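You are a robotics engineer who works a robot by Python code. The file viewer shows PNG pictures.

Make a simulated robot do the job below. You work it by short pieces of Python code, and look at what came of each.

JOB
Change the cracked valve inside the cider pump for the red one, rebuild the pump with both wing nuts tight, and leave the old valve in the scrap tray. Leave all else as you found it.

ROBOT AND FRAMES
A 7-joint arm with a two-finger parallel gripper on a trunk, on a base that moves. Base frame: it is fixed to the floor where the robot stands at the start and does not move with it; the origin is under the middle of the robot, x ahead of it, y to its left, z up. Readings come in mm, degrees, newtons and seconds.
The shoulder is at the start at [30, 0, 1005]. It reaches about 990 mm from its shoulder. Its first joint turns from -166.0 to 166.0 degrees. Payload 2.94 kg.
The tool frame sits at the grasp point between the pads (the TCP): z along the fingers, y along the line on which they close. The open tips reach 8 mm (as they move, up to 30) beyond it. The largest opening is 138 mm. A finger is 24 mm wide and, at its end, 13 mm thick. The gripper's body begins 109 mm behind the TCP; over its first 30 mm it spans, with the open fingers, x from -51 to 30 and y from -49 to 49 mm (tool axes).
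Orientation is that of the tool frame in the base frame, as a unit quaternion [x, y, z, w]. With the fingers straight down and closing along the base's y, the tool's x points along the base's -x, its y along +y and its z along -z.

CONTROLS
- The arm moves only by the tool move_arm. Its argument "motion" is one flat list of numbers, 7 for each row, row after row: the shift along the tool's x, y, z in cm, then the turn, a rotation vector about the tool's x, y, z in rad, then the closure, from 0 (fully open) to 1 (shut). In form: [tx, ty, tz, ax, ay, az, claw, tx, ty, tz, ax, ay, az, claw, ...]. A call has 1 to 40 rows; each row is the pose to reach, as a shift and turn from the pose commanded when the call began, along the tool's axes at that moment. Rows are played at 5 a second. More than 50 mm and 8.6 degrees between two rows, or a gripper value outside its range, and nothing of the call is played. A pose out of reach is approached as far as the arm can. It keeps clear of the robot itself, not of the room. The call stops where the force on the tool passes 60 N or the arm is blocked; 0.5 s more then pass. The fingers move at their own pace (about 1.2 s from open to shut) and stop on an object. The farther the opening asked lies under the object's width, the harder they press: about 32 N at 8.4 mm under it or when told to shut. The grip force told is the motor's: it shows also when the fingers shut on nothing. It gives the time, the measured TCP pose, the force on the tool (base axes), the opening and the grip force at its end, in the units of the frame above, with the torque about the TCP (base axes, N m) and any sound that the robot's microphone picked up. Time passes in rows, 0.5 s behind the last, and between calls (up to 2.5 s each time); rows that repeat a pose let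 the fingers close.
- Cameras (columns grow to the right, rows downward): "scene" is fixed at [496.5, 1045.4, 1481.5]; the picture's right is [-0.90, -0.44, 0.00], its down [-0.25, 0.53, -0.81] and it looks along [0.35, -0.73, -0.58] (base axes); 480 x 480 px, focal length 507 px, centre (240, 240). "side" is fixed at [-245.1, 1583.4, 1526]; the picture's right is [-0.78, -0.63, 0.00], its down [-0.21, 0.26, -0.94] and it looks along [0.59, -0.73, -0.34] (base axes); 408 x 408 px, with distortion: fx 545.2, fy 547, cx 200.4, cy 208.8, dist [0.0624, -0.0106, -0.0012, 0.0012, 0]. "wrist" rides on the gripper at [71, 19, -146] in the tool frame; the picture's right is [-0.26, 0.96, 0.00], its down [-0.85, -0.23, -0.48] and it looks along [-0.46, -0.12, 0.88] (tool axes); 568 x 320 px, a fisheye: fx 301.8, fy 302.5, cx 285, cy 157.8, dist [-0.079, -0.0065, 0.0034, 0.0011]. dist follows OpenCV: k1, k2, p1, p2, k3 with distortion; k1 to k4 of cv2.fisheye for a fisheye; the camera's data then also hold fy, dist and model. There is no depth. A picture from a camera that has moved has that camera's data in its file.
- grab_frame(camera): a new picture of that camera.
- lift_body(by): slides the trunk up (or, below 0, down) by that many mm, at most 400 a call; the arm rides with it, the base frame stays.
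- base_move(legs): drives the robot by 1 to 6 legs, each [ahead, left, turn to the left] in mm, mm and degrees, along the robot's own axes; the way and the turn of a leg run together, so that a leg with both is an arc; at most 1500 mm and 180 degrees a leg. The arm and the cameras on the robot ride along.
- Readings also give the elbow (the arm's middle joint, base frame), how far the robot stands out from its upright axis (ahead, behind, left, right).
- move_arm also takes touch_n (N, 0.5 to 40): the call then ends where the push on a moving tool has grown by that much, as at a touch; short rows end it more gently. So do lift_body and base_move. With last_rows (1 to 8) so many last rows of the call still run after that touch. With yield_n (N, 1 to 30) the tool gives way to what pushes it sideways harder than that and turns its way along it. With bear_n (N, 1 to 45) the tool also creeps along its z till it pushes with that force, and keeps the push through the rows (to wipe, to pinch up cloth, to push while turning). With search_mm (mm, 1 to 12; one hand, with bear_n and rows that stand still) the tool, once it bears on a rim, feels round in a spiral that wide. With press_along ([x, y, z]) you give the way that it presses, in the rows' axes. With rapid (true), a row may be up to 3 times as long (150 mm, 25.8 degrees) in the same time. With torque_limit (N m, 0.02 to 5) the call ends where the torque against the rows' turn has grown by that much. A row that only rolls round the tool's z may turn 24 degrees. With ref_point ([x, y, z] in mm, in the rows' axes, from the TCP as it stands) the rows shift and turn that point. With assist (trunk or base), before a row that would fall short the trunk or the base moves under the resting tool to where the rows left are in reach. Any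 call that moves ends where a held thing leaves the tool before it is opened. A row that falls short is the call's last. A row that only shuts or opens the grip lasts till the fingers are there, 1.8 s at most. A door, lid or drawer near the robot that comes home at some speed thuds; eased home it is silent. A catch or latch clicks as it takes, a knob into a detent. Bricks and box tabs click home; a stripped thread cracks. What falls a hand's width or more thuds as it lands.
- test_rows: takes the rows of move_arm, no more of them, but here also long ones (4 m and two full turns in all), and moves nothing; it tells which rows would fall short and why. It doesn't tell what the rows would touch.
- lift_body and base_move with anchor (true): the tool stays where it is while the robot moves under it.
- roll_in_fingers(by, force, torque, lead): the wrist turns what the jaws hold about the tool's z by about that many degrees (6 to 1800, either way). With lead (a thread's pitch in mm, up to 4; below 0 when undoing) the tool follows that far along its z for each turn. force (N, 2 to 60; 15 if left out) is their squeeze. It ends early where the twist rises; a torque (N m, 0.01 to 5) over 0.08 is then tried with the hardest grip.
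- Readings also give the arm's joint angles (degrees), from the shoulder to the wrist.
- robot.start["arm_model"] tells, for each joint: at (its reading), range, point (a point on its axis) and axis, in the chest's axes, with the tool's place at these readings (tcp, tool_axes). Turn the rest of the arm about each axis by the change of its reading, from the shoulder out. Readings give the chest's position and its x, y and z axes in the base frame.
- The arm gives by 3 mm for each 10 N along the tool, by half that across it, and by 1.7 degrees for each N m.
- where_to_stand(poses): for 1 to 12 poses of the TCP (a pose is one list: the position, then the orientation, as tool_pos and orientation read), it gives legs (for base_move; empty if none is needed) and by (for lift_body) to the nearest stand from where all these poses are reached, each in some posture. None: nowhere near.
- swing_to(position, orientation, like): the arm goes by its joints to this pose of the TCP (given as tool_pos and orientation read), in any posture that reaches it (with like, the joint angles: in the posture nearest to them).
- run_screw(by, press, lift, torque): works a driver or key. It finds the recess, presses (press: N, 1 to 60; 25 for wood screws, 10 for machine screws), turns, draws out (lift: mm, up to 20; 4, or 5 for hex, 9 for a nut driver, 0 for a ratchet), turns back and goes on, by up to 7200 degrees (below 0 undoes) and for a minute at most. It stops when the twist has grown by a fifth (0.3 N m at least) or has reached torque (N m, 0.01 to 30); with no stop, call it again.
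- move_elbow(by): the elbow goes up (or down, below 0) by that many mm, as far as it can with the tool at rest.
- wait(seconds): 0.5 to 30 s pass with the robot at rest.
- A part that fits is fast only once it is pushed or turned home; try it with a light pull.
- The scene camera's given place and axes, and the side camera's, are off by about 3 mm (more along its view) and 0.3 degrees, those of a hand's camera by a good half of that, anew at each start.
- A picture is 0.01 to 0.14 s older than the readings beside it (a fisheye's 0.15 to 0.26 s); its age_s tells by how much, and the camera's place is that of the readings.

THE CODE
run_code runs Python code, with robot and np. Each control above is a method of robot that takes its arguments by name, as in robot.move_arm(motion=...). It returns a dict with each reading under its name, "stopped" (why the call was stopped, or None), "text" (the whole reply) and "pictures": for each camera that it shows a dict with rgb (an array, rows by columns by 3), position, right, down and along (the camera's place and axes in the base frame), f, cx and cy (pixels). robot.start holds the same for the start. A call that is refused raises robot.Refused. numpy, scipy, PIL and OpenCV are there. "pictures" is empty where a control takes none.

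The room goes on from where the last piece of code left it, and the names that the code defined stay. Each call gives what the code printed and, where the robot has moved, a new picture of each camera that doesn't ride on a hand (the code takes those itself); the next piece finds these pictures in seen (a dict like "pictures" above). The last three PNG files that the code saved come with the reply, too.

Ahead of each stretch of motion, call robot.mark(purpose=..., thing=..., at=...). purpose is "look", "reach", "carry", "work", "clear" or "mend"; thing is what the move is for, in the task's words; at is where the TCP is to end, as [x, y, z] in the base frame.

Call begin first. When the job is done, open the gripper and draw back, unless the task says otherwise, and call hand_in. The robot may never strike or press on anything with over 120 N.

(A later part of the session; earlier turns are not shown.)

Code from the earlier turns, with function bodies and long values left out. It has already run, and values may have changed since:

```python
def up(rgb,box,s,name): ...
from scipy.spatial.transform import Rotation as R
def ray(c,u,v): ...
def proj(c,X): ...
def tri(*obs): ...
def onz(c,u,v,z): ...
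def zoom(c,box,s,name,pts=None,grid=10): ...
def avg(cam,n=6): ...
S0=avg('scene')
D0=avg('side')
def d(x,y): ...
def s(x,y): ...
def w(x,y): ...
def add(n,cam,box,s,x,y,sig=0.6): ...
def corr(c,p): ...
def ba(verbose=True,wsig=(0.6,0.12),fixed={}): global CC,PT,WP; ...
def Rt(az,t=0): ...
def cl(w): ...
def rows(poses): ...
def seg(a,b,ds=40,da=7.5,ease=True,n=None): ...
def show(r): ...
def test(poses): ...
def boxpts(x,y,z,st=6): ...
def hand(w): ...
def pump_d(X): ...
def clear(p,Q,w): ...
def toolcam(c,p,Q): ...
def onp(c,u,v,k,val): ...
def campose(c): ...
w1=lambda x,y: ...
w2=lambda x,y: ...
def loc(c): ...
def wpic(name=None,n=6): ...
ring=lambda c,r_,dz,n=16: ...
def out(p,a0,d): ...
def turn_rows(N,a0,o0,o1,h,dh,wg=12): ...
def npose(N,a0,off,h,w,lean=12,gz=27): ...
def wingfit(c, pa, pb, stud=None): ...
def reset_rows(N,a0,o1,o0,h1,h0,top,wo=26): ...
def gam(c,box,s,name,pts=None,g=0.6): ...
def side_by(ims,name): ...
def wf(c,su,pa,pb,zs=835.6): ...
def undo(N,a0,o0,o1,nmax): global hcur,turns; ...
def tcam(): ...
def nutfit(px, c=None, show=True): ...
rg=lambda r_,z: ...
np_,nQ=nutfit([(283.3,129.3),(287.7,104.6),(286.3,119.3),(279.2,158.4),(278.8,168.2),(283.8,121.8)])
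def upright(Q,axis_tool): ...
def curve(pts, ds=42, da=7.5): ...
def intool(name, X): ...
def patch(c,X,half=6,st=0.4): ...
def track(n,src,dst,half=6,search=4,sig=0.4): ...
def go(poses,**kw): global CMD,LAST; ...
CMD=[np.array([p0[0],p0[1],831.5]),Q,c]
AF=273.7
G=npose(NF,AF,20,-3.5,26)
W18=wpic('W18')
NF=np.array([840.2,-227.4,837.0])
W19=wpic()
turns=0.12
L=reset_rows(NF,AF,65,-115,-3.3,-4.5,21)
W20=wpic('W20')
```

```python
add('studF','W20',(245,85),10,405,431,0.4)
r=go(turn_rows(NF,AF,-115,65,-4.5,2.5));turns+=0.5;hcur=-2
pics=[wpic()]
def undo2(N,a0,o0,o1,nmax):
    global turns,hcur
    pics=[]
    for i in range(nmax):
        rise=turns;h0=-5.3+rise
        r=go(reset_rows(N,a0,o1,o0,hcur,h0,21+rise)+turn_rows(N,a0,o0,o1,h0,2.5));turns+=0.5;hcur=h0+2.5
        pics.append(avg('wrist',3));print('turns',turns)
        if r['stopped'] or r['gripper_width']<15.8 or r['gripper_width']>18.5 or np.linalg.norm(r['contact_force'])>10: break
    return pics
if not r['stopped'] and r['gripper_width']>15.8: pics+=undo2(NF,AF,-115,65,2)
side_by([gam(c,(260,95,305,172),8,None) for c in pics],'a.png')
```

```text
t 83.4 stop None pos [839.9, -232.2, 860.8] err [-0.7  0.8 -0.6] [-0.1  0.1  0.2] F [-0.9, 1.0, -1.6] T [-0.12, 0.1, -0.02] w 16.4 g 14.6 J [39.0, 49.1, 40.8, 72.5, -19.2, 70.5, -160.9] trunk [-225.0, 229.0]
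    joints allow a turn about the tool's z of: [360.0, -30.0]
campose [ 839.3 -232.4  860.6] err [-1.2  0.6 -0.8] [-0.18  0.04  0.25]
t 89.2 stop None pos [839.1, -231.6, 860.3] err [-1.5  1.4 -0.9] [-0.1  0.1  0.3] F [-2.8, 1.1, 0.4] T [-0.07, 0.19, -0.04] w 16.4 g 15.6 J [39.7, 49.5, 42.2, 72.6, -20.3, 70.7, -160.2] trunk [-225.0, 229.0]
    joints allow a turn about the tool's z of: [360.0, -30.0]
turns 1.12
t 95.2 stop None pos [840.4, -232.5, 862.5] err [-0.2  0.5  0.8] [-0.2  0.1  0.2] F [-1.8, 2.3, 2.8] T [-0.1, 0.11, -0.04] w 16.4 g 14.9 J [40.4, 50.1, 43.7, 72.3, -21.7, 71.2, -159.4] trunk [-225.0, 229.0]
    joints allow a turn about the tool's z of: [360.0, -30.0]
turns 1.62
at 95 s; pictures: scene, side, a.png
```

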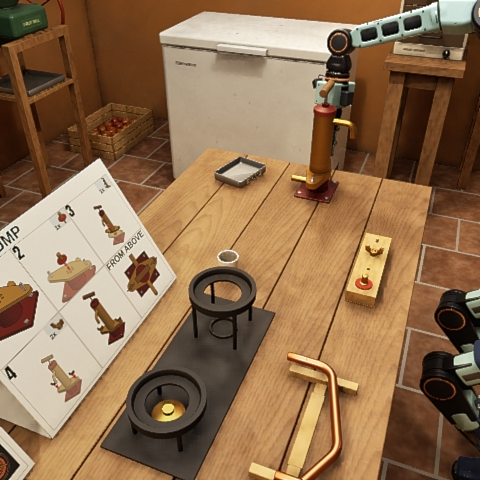

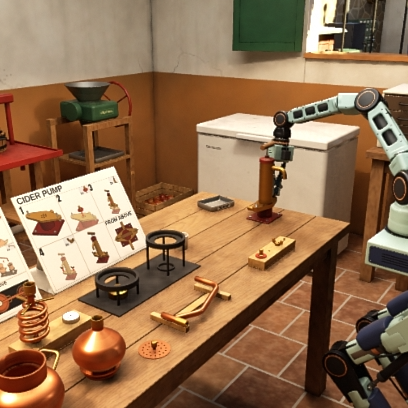

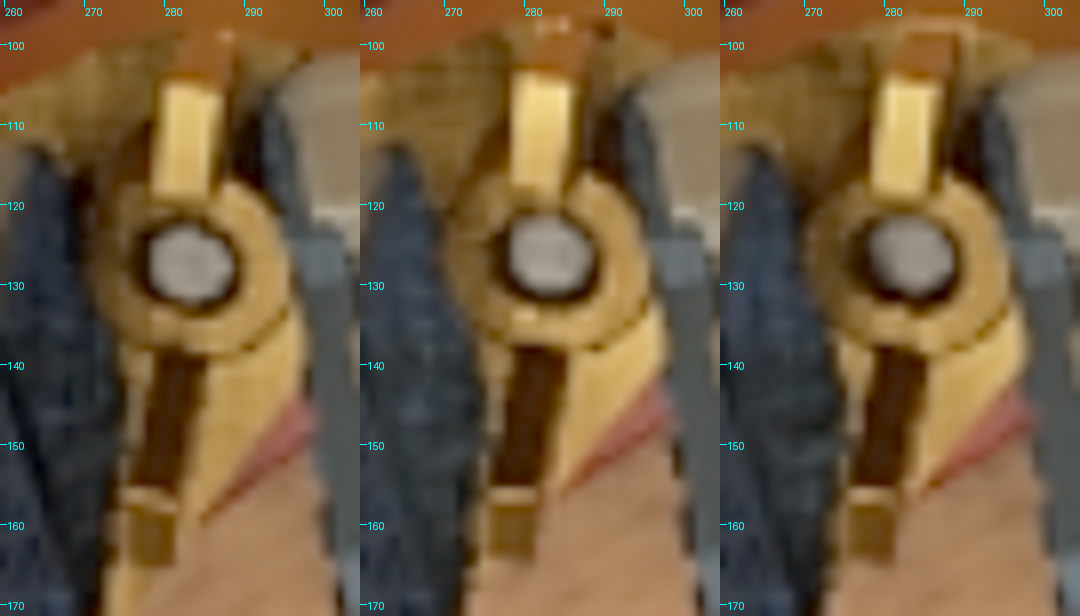

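```python
NF=NF+[0.4,-0.3,-0.3]
pics=undo2(NF,AF,-115,65,4)
side_by([gam(c,(260,95,305,172),6,None) for c in pics],'a.png')
```

```text
t 101.4 stop None pos [840.1, -232.0, 860.7] err [-0.9  1.3 -1.2] [-0.2  0.3  0.5] F [-2.7, 3.3, -2.1] T [-0.06, 0.15, -0.03] w 16.4 g 14.9 J [40.7, 50.5, 44.5, 72.2, -22.3, 71.5, -159.2] trunk [-226.0, 228.0]
    joints allow a turn about the tool's z of: [360.0, -30.0]
turns 2.12
t 107.7 stop None pos [841.3, -232.5, 861.8] err [ 0.3  0.8 -0.6] [-0.1  0.4 -0.1] F [-2.1, -0.2, -1.9] T [-0.09, 0.14, -0.05] w 16.4 g 14.8 J [40.7, 50.5, 44.7, 72.0, -22.5, 71.8, -158.6] trunk [-225.0, 228.0]
    joints allow a turn about the tool's z of: [360.0, -30.0]
turns 2.62
t 113.5 stop None pos [840.1, -232.0, 863.3] err [-0.9  1.3  0.4] [0.  0.2 0.2] F [-2.4, 1.7, -0.4] T [-0.1, 0.12, -0.04] w 16.4 g 15.2 J [41.7, 51.2, 46.8, 72.1, -24.1, 72.1, -157.9] trunk [-225.0, 228.0]
    joints allow a turn about the tool's z of: [360.0, -30.0]
turns 3.12
t 119.5 stop None pos [840.0, -232.0, 863.7] err [-1.   1.3  0.3] [-0.1  0.1  0.2] F [-5.0, 4.5, 0.5] T [-0.05, 0.14, 0.02] w 16.4 g 15.0 J [41.8, 51.1, 46.8, 72.1, -24.1, 72.2, -158.0] trunk [-225.0, 228.0]
    joints allow a turn about the tool's z of: [360.0, -30.0]
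turns 3.62
at 120 s; pictures: scene, side, a.png
```

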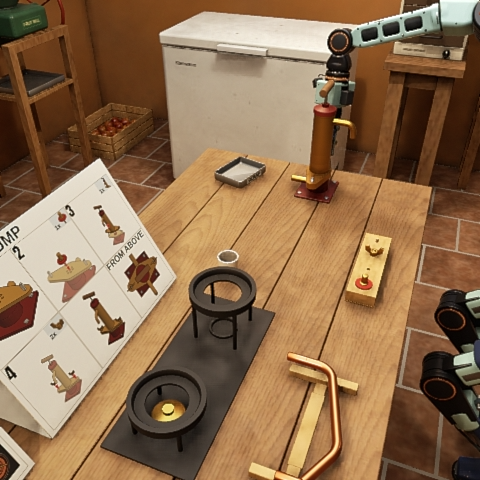

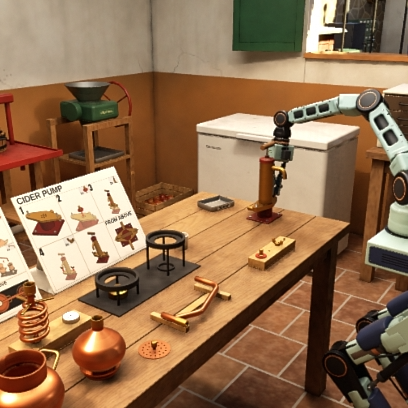

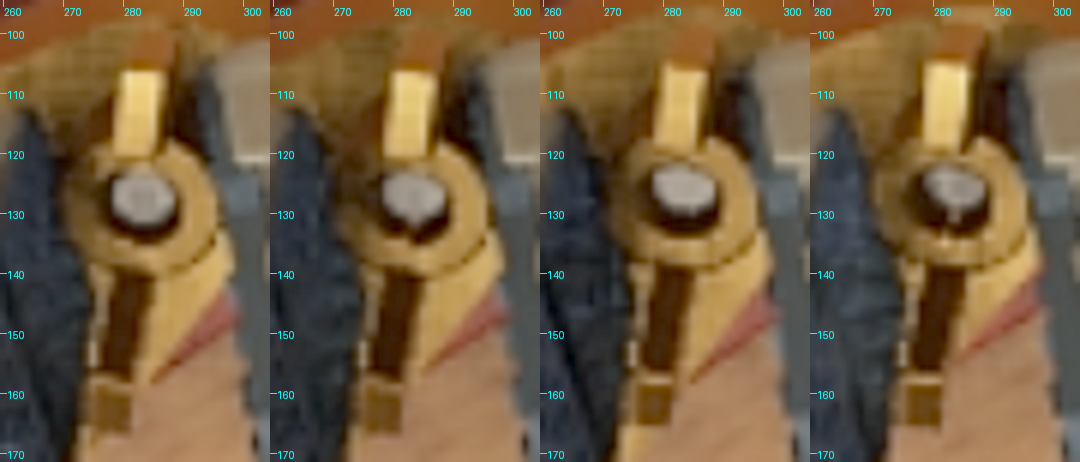

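```python
NF=NF+[-0.5,0.5,0];hcur+=2
pics=undo(NF,AF,-115,65,1)
```

```text
t 125.9 stop None pos [839.0, -232.3, 867.2] err [-1.5  0.5 -1.2] [-0.1  0.1  0.1] F [-1.2, 0.8, -0.6] T [0.05, 0.03, 0.0] w 15.9 g 13.0 J [42.2, 50.8, 47.2, 72.2, -24.1, 72.4, -157.8] trunk [-225.0, 228.0]
    joints allow a turn about the tool's z of: [360.0, -30.0]
campose [ 838.4 -233.4  867.6] err [-2.1 -0.6 -0.8] [0.   0.09 0.07]
turns 4.12 Fz -0.6
at 126 s; pictures: scene, side, a.png
```

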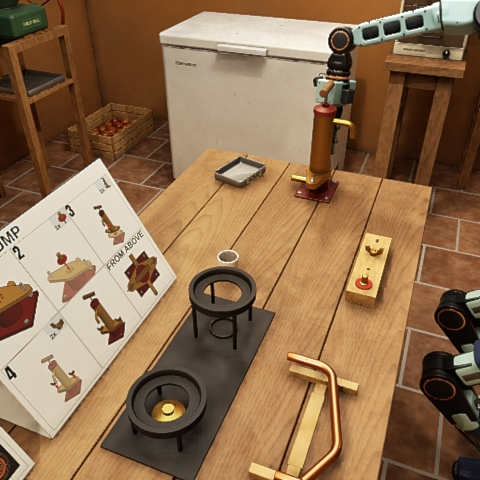

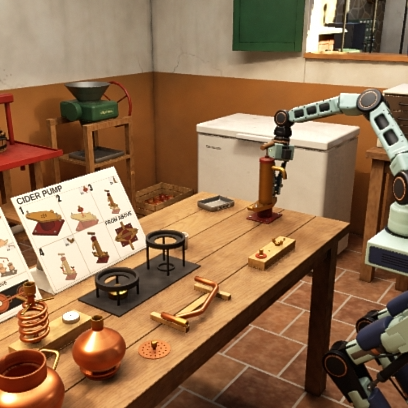

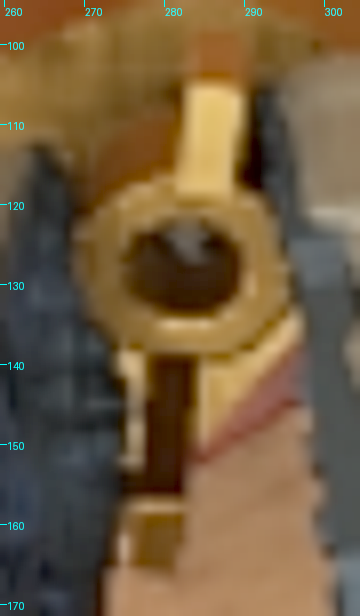

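```python
robot.mark(purpose='carry',thing='far wing nut',at=[619,57,821])
p,Q,_=CMD;zt=-Q.apply([0,0,1])
L=[[p,Q,cl(6)],[p+zt*4,Q,cl(6)],[p+zt*10,Q,cl(6)],[p+zt*20+[0,-3,0],Q,cl(6)],[p+zt*30+[-2,-10,0],Q,cl(6)]]
print([round(clear(a,b,17)) for a,b,c in L])
go(L)
W21=wpic()
gam(W21,(255,75,315,175),11,'a.png',g=0.7)
```

```text
[10, 10, 10, 13, 20]
t 127.6 stop None pos [839.3, -248.1, 898.3] err [0.4 0.9 0.5] [ 0.1  0.1 -0. ] F [0.5, -1.1, -0.4] T [-0.02, 0.0, 0.01] w 15.9 g 31.4 J [42.8, 49.7, 47.8, 68.2, -23.2, 77.2, -159.6] trunk [-225.0, 228.0]
    joints allow a turn about the tool's z of: [360.0, -20.0]
campose [ 839.  -249.5  898.4] err [ 0.1 -0.5  0.7] [-0.07  0.1   0.02]
at 128 s; pictures: scene, side, a.png
```

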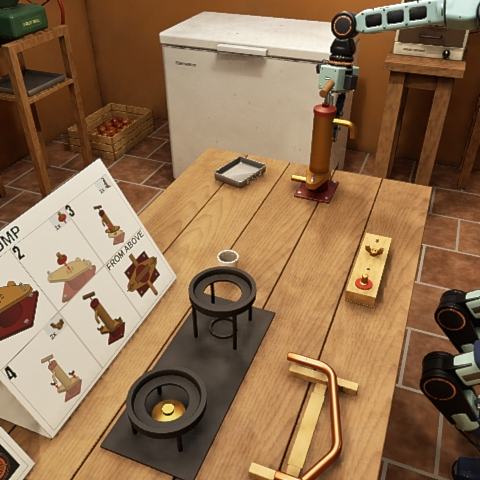

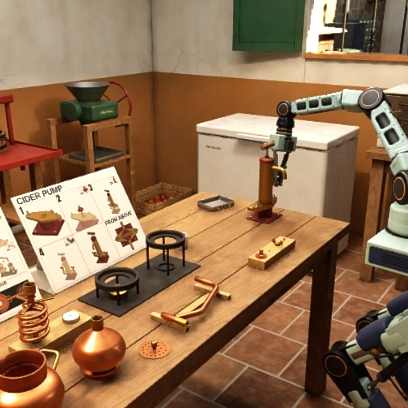

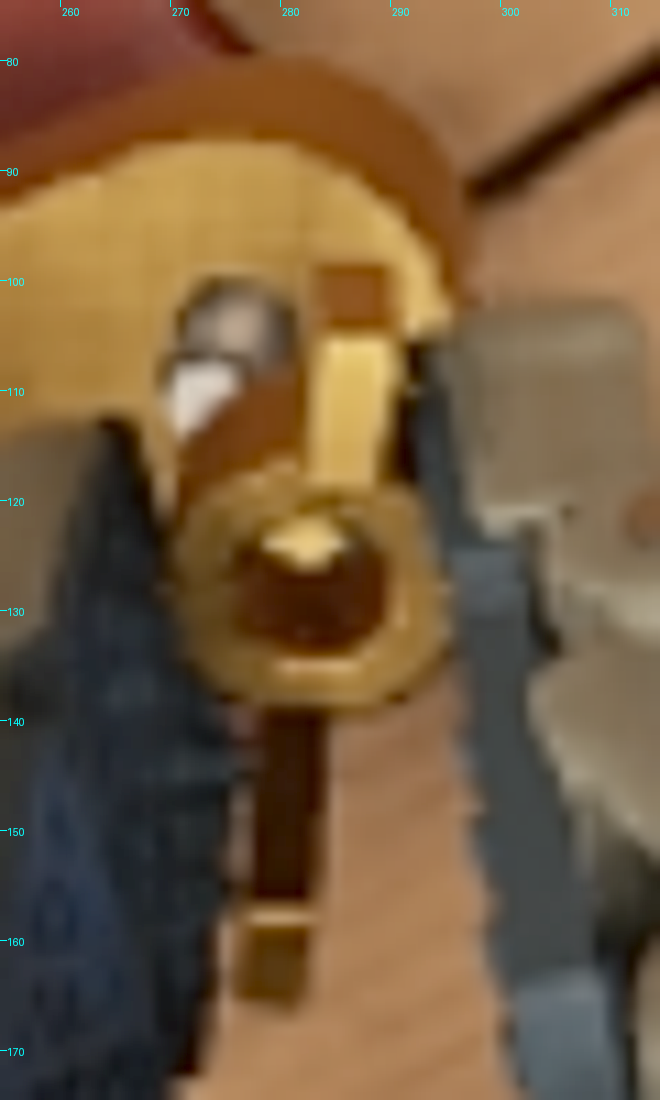

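```python
np2,nQ2=nutfit([(282.6,127.6),(286.7,104.6),(285.7,118.3),(279.6,156.6),(278.8,166),(282.8,119.2)])
# depth from the first nut's touch on the block: bottom at z=32 there
nb1=nQ.apply([0,0,-10])+np_;nb2=nQ2.apply([0,0,-10])+np2
def rescale(v,k): o=tcam()['position'];return o+(v-o)*k
k=(32+146)/(nb1[2]+146);nb2=rescale(nb2,k);print(rescale(nb1,k),nb2)
Qp=upright(Rt(204,0),nQ2.apply([0,0,1]))
print(PT['peg1'])
tgt=[PT['peg1']+[0.8,-0.5,7]-Qp.apply(nb2),Qp,cl(6)]
L=curve([CMD,[np.array([800,-275,905.]),Rt(310,9),cl(6)],[np.array([715,-262,905.]),Rt(268,6),cl(6)],[np.array([650,-130,895.]),Rt(228,3),cl(6)],[tgt[0]+[2,-12,25],Qp,cl(6)],tgt])
print(len(L),[round(clear(a,b,17)) for a,b,c in L])
```

```text
nut top [ 2.3 -0.2 20.7] rot [-0.5  7.7 21.9] sd [0.7 0.2 1.4 0.9 0.8 0.3] axis [-0.129 -0.033 -0.991] bottom [ 3.7  0.2 31.6] res [ 0.1 -0.1  0.8  1.5 -1.3 -1.3  1.1 -1.5 -0.6  1.3 -0.1  0.4 -0.2 -0.8
  0.8]
[ 1.69059472  0.13764941 31.99376487] [ 2.53609146 -0.13023494 33.27050966]
[619.33352804  56.66659628 799.2998382 ]
26 [21, 23, 26, 28, 31, 33, 35, 39, 45, 53, 63, 70, 71, 66, 59, 53, 53, 64, 79, 104, 132, 157, 177, 191, 198, 203]
at 128 s; pictures: none, as the robot has not moved
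```

```python
go(L+[tgt])
W22=wpic('W22')
for n in ('c3','c4','hole','knobtop','c1','c2'): track(n,'W14','W22')
ba(False,wsig=(0.8,0.15));print()
pg=intool('W22',PT['peg1']);print('peg in tool',pg,'nut bottom',nb2,'diff world',CMD[1].apply(pg-nb2))
zoom(W22,(0,0,568,320),2,'b.png',grid=50)
gam(W22,(260,90,305,150),14,'a.png',pts=np.vstack([proj(tcam(),pg+np.array(rg(3.2,0)))]),g=0.6)
```

```text
t 133.4 stop None pos [620.6, 56.9, 840.0] err [2.6 0.3 0.4] [0.  0.3 0.3] F [-0.1, -1.1, -0.4] T [-0.01, 0.01, -0.03] w 15.9 g 31.5 J [6.3, 13.9, 37.9, 127.9, -19.2, 35.5, 20.9] trunk [-225.0, 228.0]
    joints allow a turn about the tool's z of: [160.0, -230.0]
campose [619.4  55.9 840.2] err [ 1.4 -0.7  0.6] [-0.02  0.24  0.21]
c3 [ 0.8 -2. ] 0.9; c4 [-1.6 -2.8] 0.3; hole [ 1.  -0.8] 0.99; knobtop [ 1.  -0.6] 0.88; c1 [ 0.6 -0.2] 0.9; c2 [ 1.  -0.4] 0.96; 
peg in tool [ 4.21708637  0.44637111 38.83948068] nut bottom [ 2.53609146 -0.13023494 33.27050966] diff world [-1.02279871 -0.03203069 -5.75538995]
at 133 s; pictures: scene, side, b.png, a.png
```

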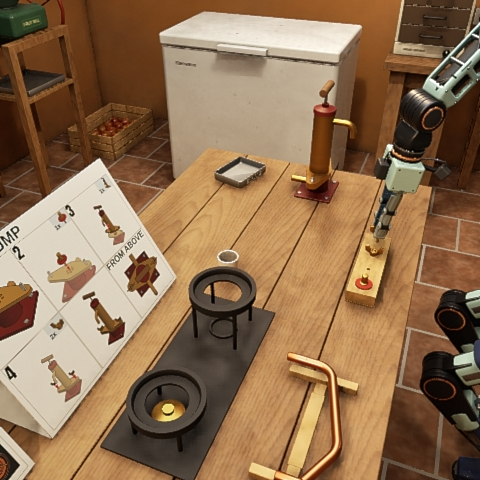

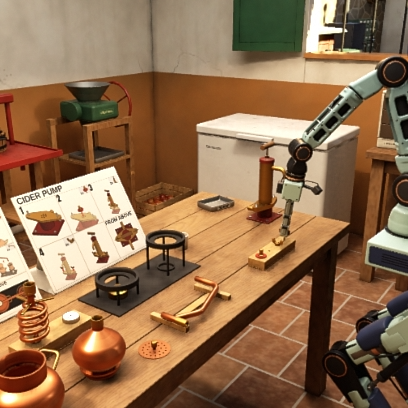

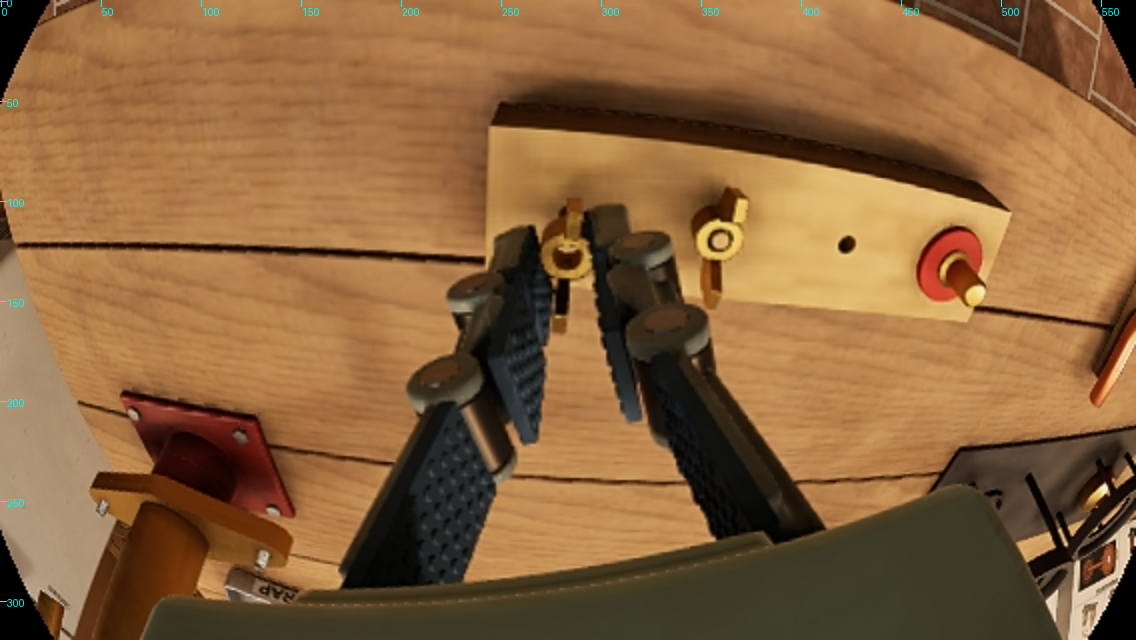

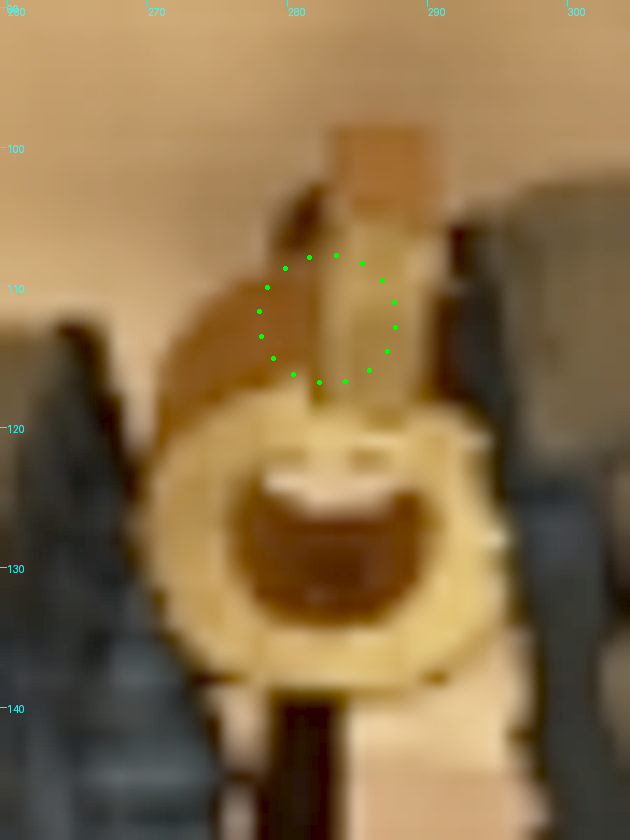

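```python
p,Q,c=CMD;p0=p+[-0.9,-0.2,0]
r=go([[p0-[0,0,d_],Q,c] for d_ in (2,6,10,13,16,18)],touch_n=3)
W23=wpic()
gam(W23,(245,70,325,180),8,'a.png',g=0.8)
```

```text
t 135.4 stop stopped in row 6: the force on the tool changed by as much as was asked; the commanded pose now lies on the row's line, as far along as the tool got pos [617.7, 56.5, 821.6] err [0.6 0.1 0. ] [-0.1  0.2 -0.2] F [0.1, -0.4, -0.5] T [0.01, 0.01, -0.03] w 15.9 g 31.5 J [5.5, 16.3, 37.7, 128.9, -23.6, 33.1, 25.7] trunk [-225.0, 229.0]
    joints allow a turn about the tool's z of: [230.0, -240.0]
    stopped in row 6: the force on the tool changed by as much as was asked; the commanded pose now lies on the row's line, as far along as the tool got
campose [616.9  56.1 821.8] err [-0.2 -0.2  0.2] [ 0.01  0.16 -0.32]
at 135 s; pictures: scene, side, a.png
```

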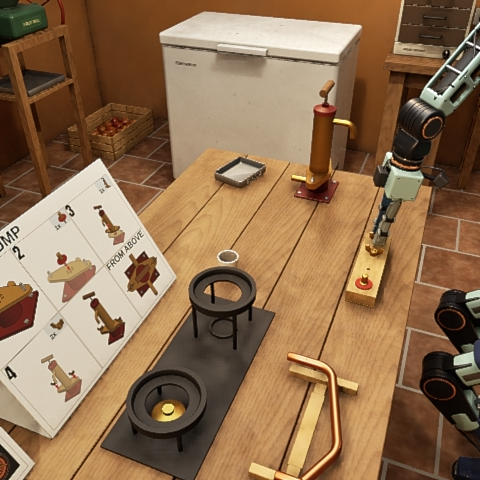

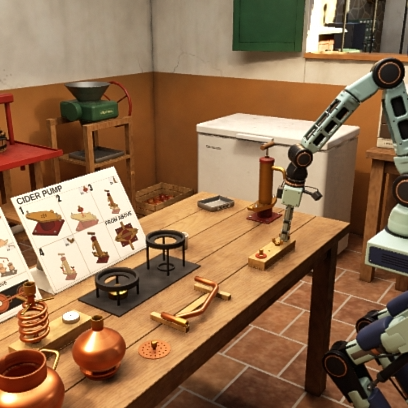

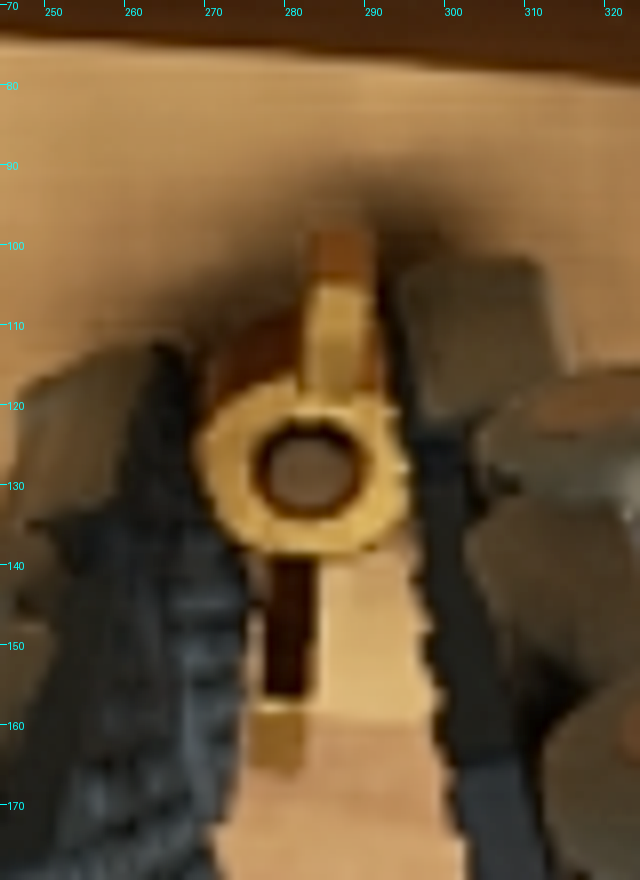

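```python
PLACE2=[CMD[0].copy(),CMD[1]]
ba(False,wsig=(0.8,0.15));print(PT['studN'],PT['studF'],PT['boss'],PT['hnear'],WP)
AX=(PT['studN']+PT['studF'])/2*[1,1,0];d_=PT['studN']-PT['studF'];YAW=float(np.degrees(np.arctan2(-d_[0],d_[1])));print(AX,YAW,np.linalg.norm(d_))
RP=R.from_euler('z',YAW,degrees=True)
def oncyl(c,u,v,r_):
    o,d=ray(c,u,v);a=d[:2]@d[:2];q=o[:2]-AX[:2];b=q@d[:2];t=(-b-np.sqrt(b*b-a*(q@q-r_*r_)))/a;return RP.inv().apply(o+d*t-AX).round(1)
cs=CC['S']
print('cap upper',oncyl(cs,324,112.2,28.5),'cap lower',oncyl(cs,323.5,116.3,28.5),'barrel foot',oncyl(cs,318,173.3,25.5))
L_=toolcam(cs,AX,RP)
for nm,u,v in [('spout top',336,117.9),('spout bottom',336,122),('spout end',352.6,138),('spout out',356,132),('boss',325,103),('capL',313.2,109),('capR',336.3,109)]: print(nm,onp(L_,u,v,1,0))
for nm,u,v in [('h near',322.4,93),('h far',331.3,82.3)]: print(nm,onp(L_,u,v,0,0))
L_=toolcam(CC['D'],AX,RP)
print('cap D',oncyl(CC['D'],266,160.3,28.5),oncyl(CC['D'],266,162.5,28.5),onp(L_,275,165.3,1,0),onp(L_,275,168.3,1,0))
W=[AX+RP.apply([r_*np.cos(a),r_*np.sin(a),z]) for r_,z in[(28.5,993),(28.5,981)] for a in np.linspace(0,6.283,24,endpoint=False)]
side_by([zoom(S0,(305,75,365,145),9,None,pts=proj(cs,W)),zoom(D0,(250,135,295,185),12,None,pts=proj(CC['D'],W))],'a.png')
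zoom(W22,(35,225,155,320),8,'b.png')
```

```text
[830.68777661 -87.66898736 837.63097781] [ 840.15931902 -227.53550606  836.84022576] [ 835.56259735 -158.1926139  1009.86231636] [ 833.68827892 -119.36035901 1049.61259636] [ 1.21130817  1.97781235  0.69627159 -0.12341337 -0.09161247 -0.06421887]
[ 835.42354782 -157.60224671    0.        ] 3.874066130512387 140.18908109221434
cap upper [ -5.7  27.9 998.7] cap lower [ -5.5  28.  988.1] barrel foot [ -5.7  24.9 826.4]
spout top [-31.9   0.  977.2]
spout bottom [-33.1   0.  966.4]
spout end [-80.2   0.  930.6]
spout out [-86.5   0.  948.1]
boss [   0.     0.  1011.6]
capL [ 28.7   0.  991.7]
capR [ -30.     0.  1000.3]
h near [   0.    41.5 1051.1]
h far [   0.   -50.5 1048.1]
cap D [ -12.3   25.7 1000.5] [-12.6  25.6 992. ] [-37.9   0.  979.3] [-38.5   0.  967.6]
at 135 s; pictures: a.png, b.png
```

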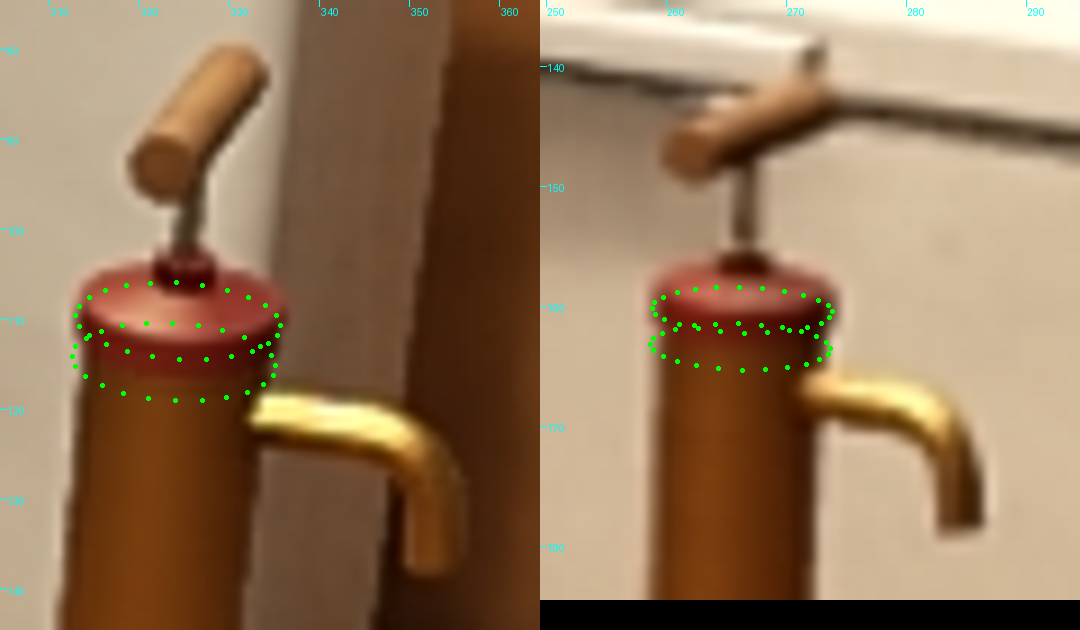

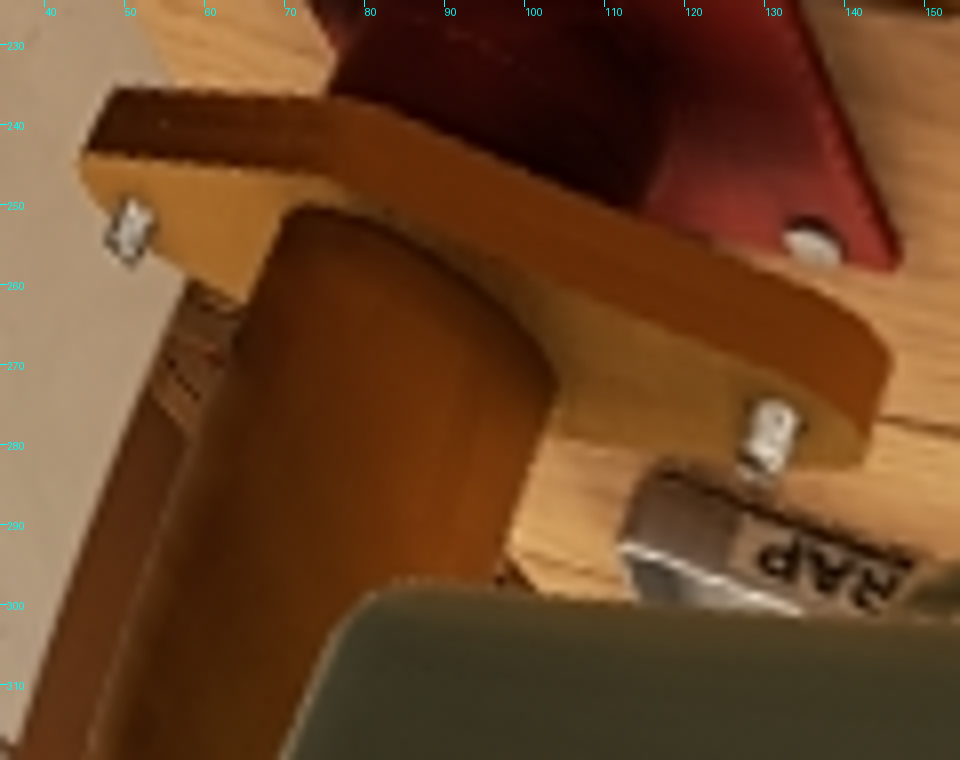

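```python
p,Q,_=CMD
robot.mark(purpose='clear',thing='far wing nut',at=list(p+[0,0,26]))
go([[p,Q,cl(26)],[p+[0,0,10],Q,cl(26)],[p+[0,0,26],Q,cl(26)]])
AX=np.array([835.5,-157.9,0]);QB=Rt(125,0)
pre=[AX+[0,0,1045],QB,cl(90)]
L=curve([CMD,[p+[15,-5,95],Rt(190,0),cl(50)],[np.array([715,-20,1030.]),Rt(150,0),cl(90)],[np.array([790,-95,1065.]),Rt(127,0),cl(90)],pre])
print(len(L),[round(clear(a,b,138*(1-c))) for a,b,c in L]);test(L)
```

```text
t 136.7 stop None pos [618.0, 57.0, 849.1] err [0.9 0.6 1.5] [-0.1  0.2 -0.2] F [-0.6, 0.8, 0.4] T [0.0, 0.01, 0.03] w 26.3 g 0.0 J [8.0, 12.6, 40.2, 127.5, -18.4, 37.0, 21.1] trunk [-225.0, 229.0]
    joints allow a turn about the tool's z of: [160.0, -230.0]
17 [201, 199, 197, 189, 178, 164, 147, 131, 116, 102, 89, 75, 44, 23, 18, 17, 21]
every row is in reach
at 137 s; pictures: scene, side
```

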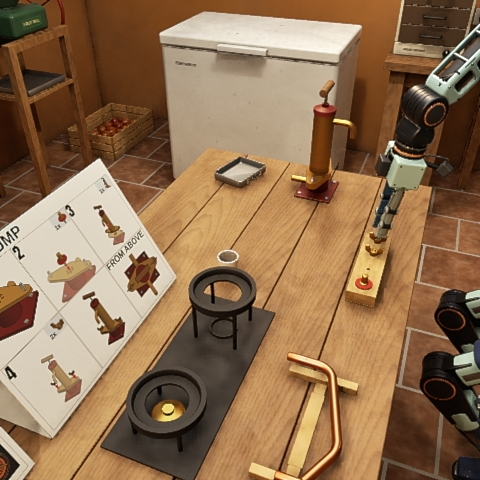

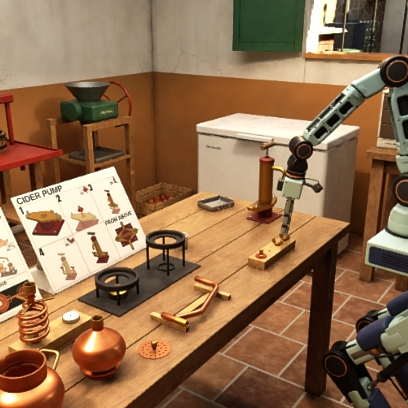

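```python
robot.mark(purpose='reach',thing='pump barrel',at=list(AX+[0,0,1012]))
go(L+[pre])
W24=wpic('W24')
W=[AX+RP.apply([r_*np.cos(a),r_*np.sin(a),z]) for r_,z in[(28.5,999)] for a in np.linspace(0,6.283,24,endpoint=False)]+[PT['studN']]
zoom(W24,(0,0,568,320),2,'b.png',grid=50)
gam(W24,(220,0,350,200),5.5,'a.png',pts=proj(corr(W24,WP),W),g=0.8)
```

```text
t 140.5 stop None pos [835.6, -158.0, 1046.5] err [ 0.1 -0.1  1.5] [-0.2 -0.   0.1] F [-0.3, -0.3, -0.2] T [0.02, 0.0, 0.0] w 89.7 g 0.0 J [16.3, 33.0, 22.8, 59.8, -12.2, 89.3, 58.0] trunk [-225.0, 229.0]
    joints allow a turn about the tool's z of: [120.0, -250.0]
campose [ 835.8 -157.6 1047.3] err [0.3 0.3 2.3] [ 0.06 -0.08 -0.11]
at 141 s; pictures: scene, side, b.png, a.png
```

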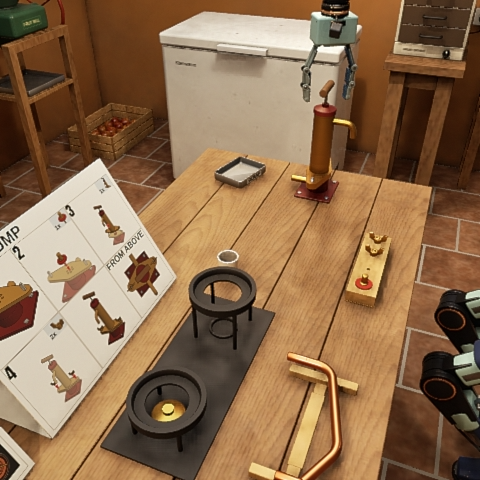

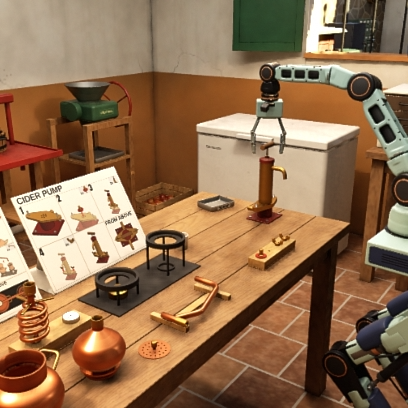

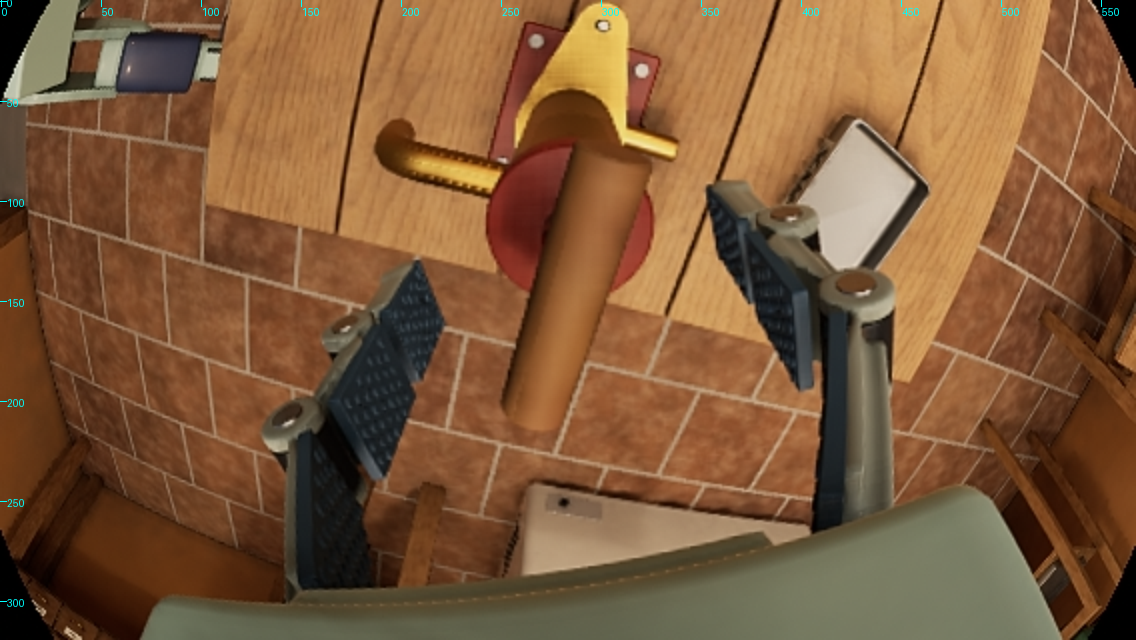

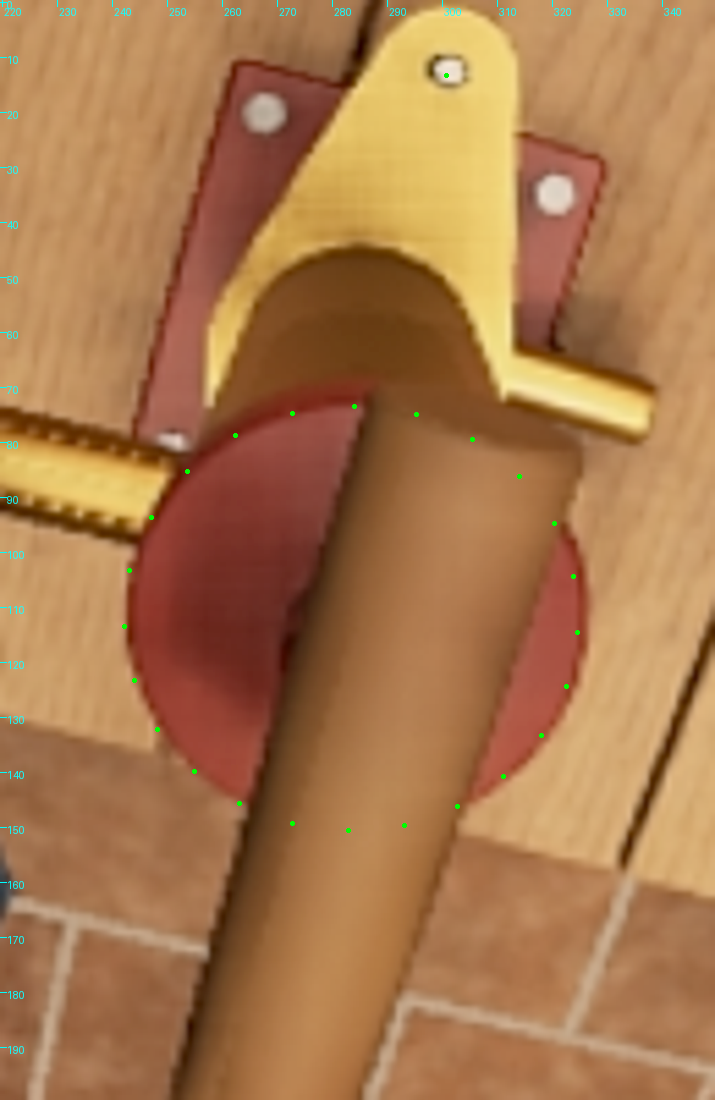

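```python
add('studN','W24',(220,0),5.5,450,71,0.4);add('sc2','W24',(220,0),5.5,264,114,0.4);add('sc1','W24',(220,0),5.5,555,193,0.4)
GB=[AX+QB.apply([0.3,0.5,0])+[0,0,1011],QB,cl(72)]
r=go(seg(CMD,GB,n=4),touch_n=5)
W25=wpic('W25')
if not r['stopped']:
    r=go([[GB[0],QB,cl(40)]]*3)
W26=wpic('W26')
zoom(W26,(0,0,568,320),2,'b.png',grid=50)
side_by([gam(c,(255,0,335,80),7,None,g=0.9) for c in (W25,W26)],'a.png')
```

```text
t 142.3 stop None pos [836.0, -156.8, 1012.0] err [0.3 0.6 1. ] [-0.2 -0.   0.1] F [-0.1, -0.8, -0.2] T [-0.02, 0.0, -0.01] w 72.1 g 0.0 J [16.6, 32.9, 22.2, 65.6, -12.1, 83.7, 58.4] trunk [-225.0, 229.0]
    joints allow a turn about the tool's z of: [120.0, -250.0]
campose [ 835.3 -157.2 1012.3] err [-0.5  0.1  1.3] [0.01 0.09 0.04]
t 143.4 stop None pos [836.1, -156.8, 1012.1] err [0.4 0.6 1.1] [-0.2 -0.   0.1] F [1.1, -0.8, 0.6] T [0.06, 0.0, 0.0] w 57.4 g 31.9 J [16.6, 32.9, 22.3, 65.6, -12.1, 83.7, 58.4] trunk [-225.0, 229.0]
    mean force: [0.08, 0.13, 0.27]
    joints allow a turn about the tool's z of: [120.0, -250.0]
campose [ 835.3 -157.2 1012.6] err [-0.5  0.2  1.6] [0.02 0.06 0.03]
at 143 s; pictures: scene, side, b.png, a.png
```

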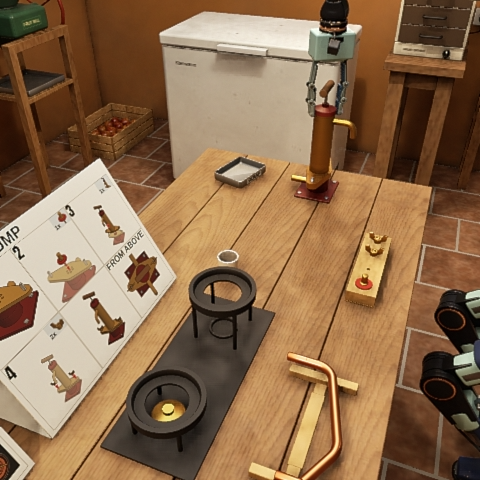

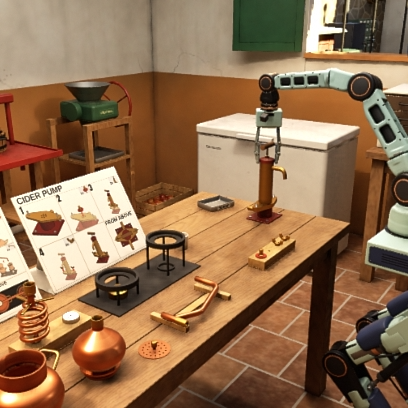

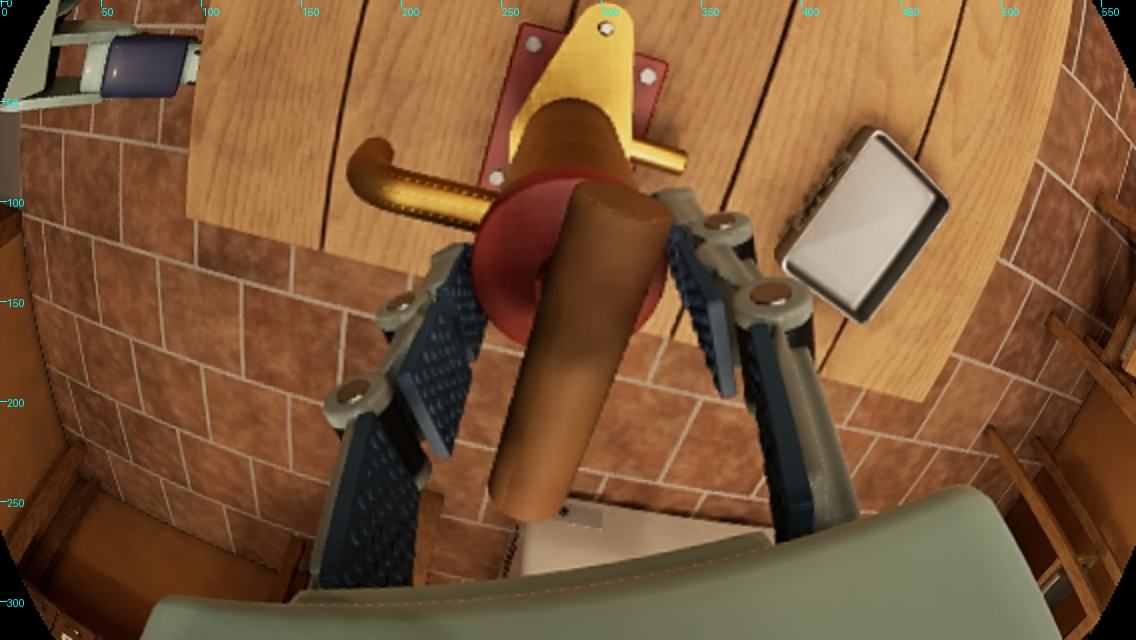

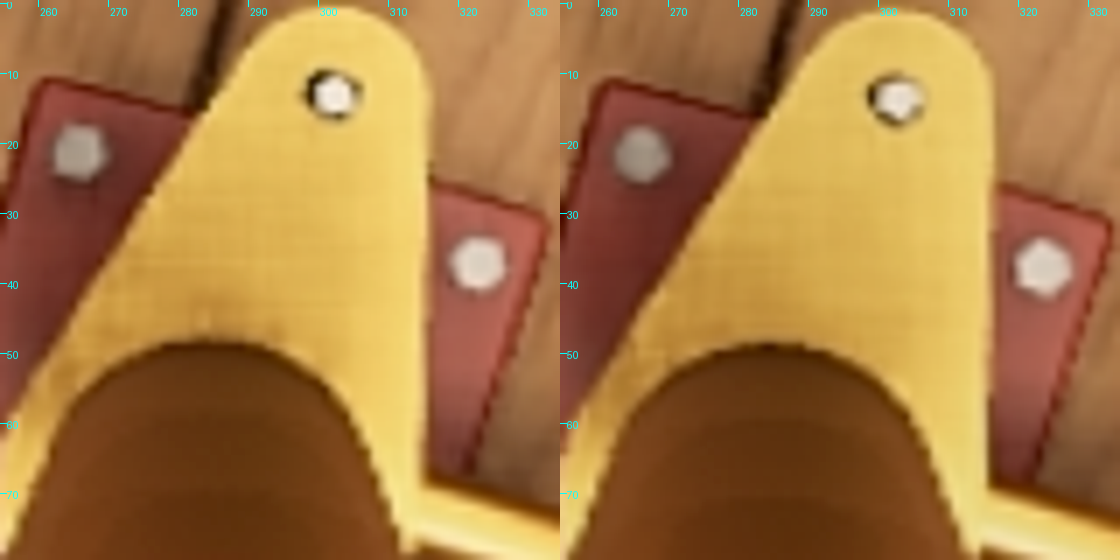

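```python
GRIPB=[CMD[0].copy(),CMD[1]]
robot.mark(purpose='carry',thing='pump barrel',at=[850,40,955])
p,Q,c=CMD
r=go([[p+[0,0,d_],Q,c] for d_ in (3,7,12,18,25,25)],touch_n=25)
W27=wpic('W27')
S2=avg('scene',3)
side_by([gam(W27,(235,0,355,130),5,None,g=0.9),zoom(S2,(285,80,365,210),5,None)],'a.png')
```

```text
t 145.8 stop None pos [837.6, -156.8, 1037.5] err [1.9 0.6 1.5] [-0.2  0.2 -0. ] F [-0.2, 0.5, -12.1] T [0.0, -0.03, -0.02] w 57.4 g 31.6 J [15.9, 33.0, 22.0, 61.1, -11.9, 88.0, 58.0] trunk [-225.0, 229.0]
    joints allow a turn about the tool's z of: [120.0, -250.0]
campose [ 836.4 -158.2 1037.7] err [ 0.6 -0.9  1.7] [-0.06  0.08 -0.07]
at 146 s; pictures: scene, side, a.png
```

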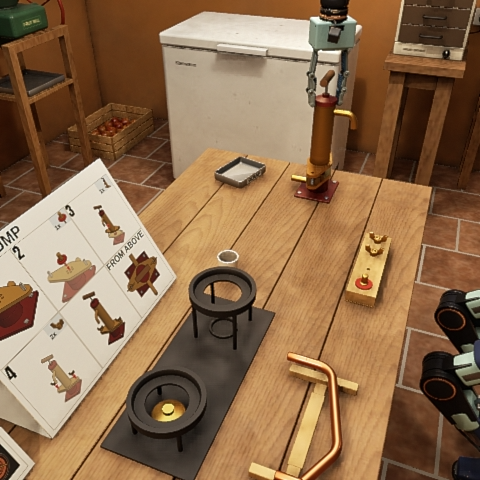

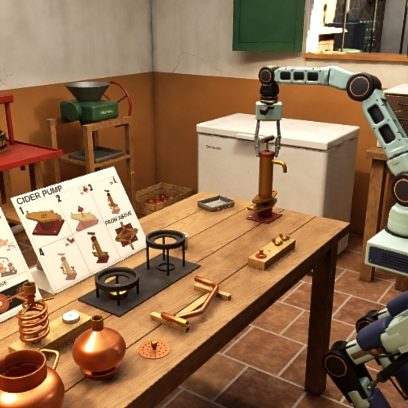

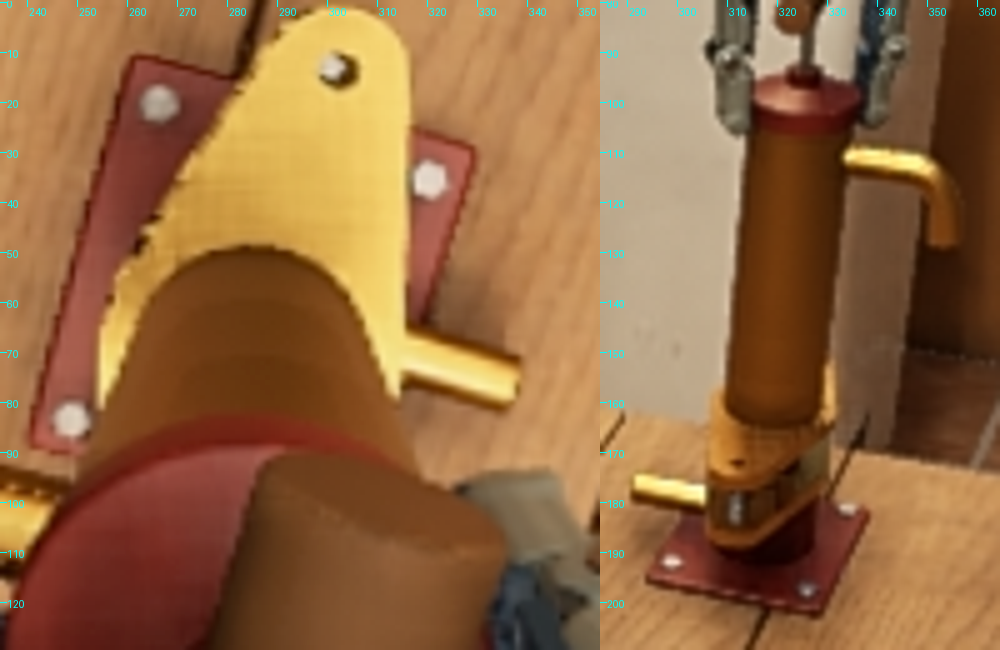

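```python
p,Q,c=CMD;z0=GRIPB[0][2]
PARK=np.array([845,52,0.])
L=curve([CMD,[np.array([p[0],p[1],z0+47]),Q,c],[np.array([838,-110,z0+55]),Q,c],[np.array([844,25,z0+45]),Q,c],[PARK+[0,0,z0+5],Q,c],[PARK+[0,0,z0-42],Q,c]],ds=24)
print(len(L),np.array([l[0] for l in L]).round(0).tolist())
r=go(L)
W28=wpic()
r=go([[PARK+[0,0,z0-d_],Q,c] for d_ in (47,52,56,59,62,65)],touch_n=8)
W29=wpic('W29')
zoom(W29,(0,0,568,320),2,'b.png',grid=50)
```

```text
17 [[836.0, -157.0, 1046.0], [836.0, -157.0, 1057.0], [836.0, -152.0, 1062.0], [837.0, -132.0, 1065.0], [838.0, -108.0, 1066.0], [839.0, -86.0, 1066.0], [840.0, -62.0, 1065.0], [841.0, -36.0, 1064.0], [842.0, -12.0, 1062.0], [843.0, 9.0, 1059.0], [844.0, 27.0, 1056.0], [845.0, 42.0, 1041.0], [845.0, 51.0, 1021.0], [845.0, 52.0, 1005.0], [845.0, 52.0, 990.0], [845.0, 52.0, 978.0], [845.0, 52.0, 969.0]]
t 149.7 stop None pos [844.7, 53.7, 968.6] err [-0.3  1.7 -0.4] [-0.2  0.2 -0. ] F [-1.3, 0.0, -12.0] T [0.06, -0.04, 0.03] w 57.4 g 32.4 J [-4.6, 40.1, 23.4, 61.1, -15.1, 81.6, 79.9] trunk [-225.0, 229.0]
    joints allow a turn about the tool's z of: [100.0, -270.0]
campose [845.   54.2 969.8] err [-0.   2.2  0.8] [-0.04  0.13 -0.03]
t 151.5 stop stopped in row 6: the force on the tool changed by as much as was asked; the commanded pose now lies on the row's line, as far along as the tool got pos [845.3, 50.9, 952.3] err [ 0.3 -1.1 -0. ] [-0.2  0.2 -0. ] F [-0.4, 0.2, -9.8] T [0.0, -0.05, -0.01] w 57.4 g 32.3 J [-4.5, 40.5, 23.0, 62.7, -15.0, 79.6, 79.8] trunk [-225.0, 228.0]
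    joints allow a turn about the tool's z of: [100.0, -270.0]
    stopped in row 6: the force on the tool changed by as much as was asked; the commanded pose now lies on the row's line, as far along as the tool got
campose [845.5  52.4 954.4] err [0.5 0.4 2.1] [-0.13  0.17  0.01]
at 152 s; pictures: scene, side, b.png
```

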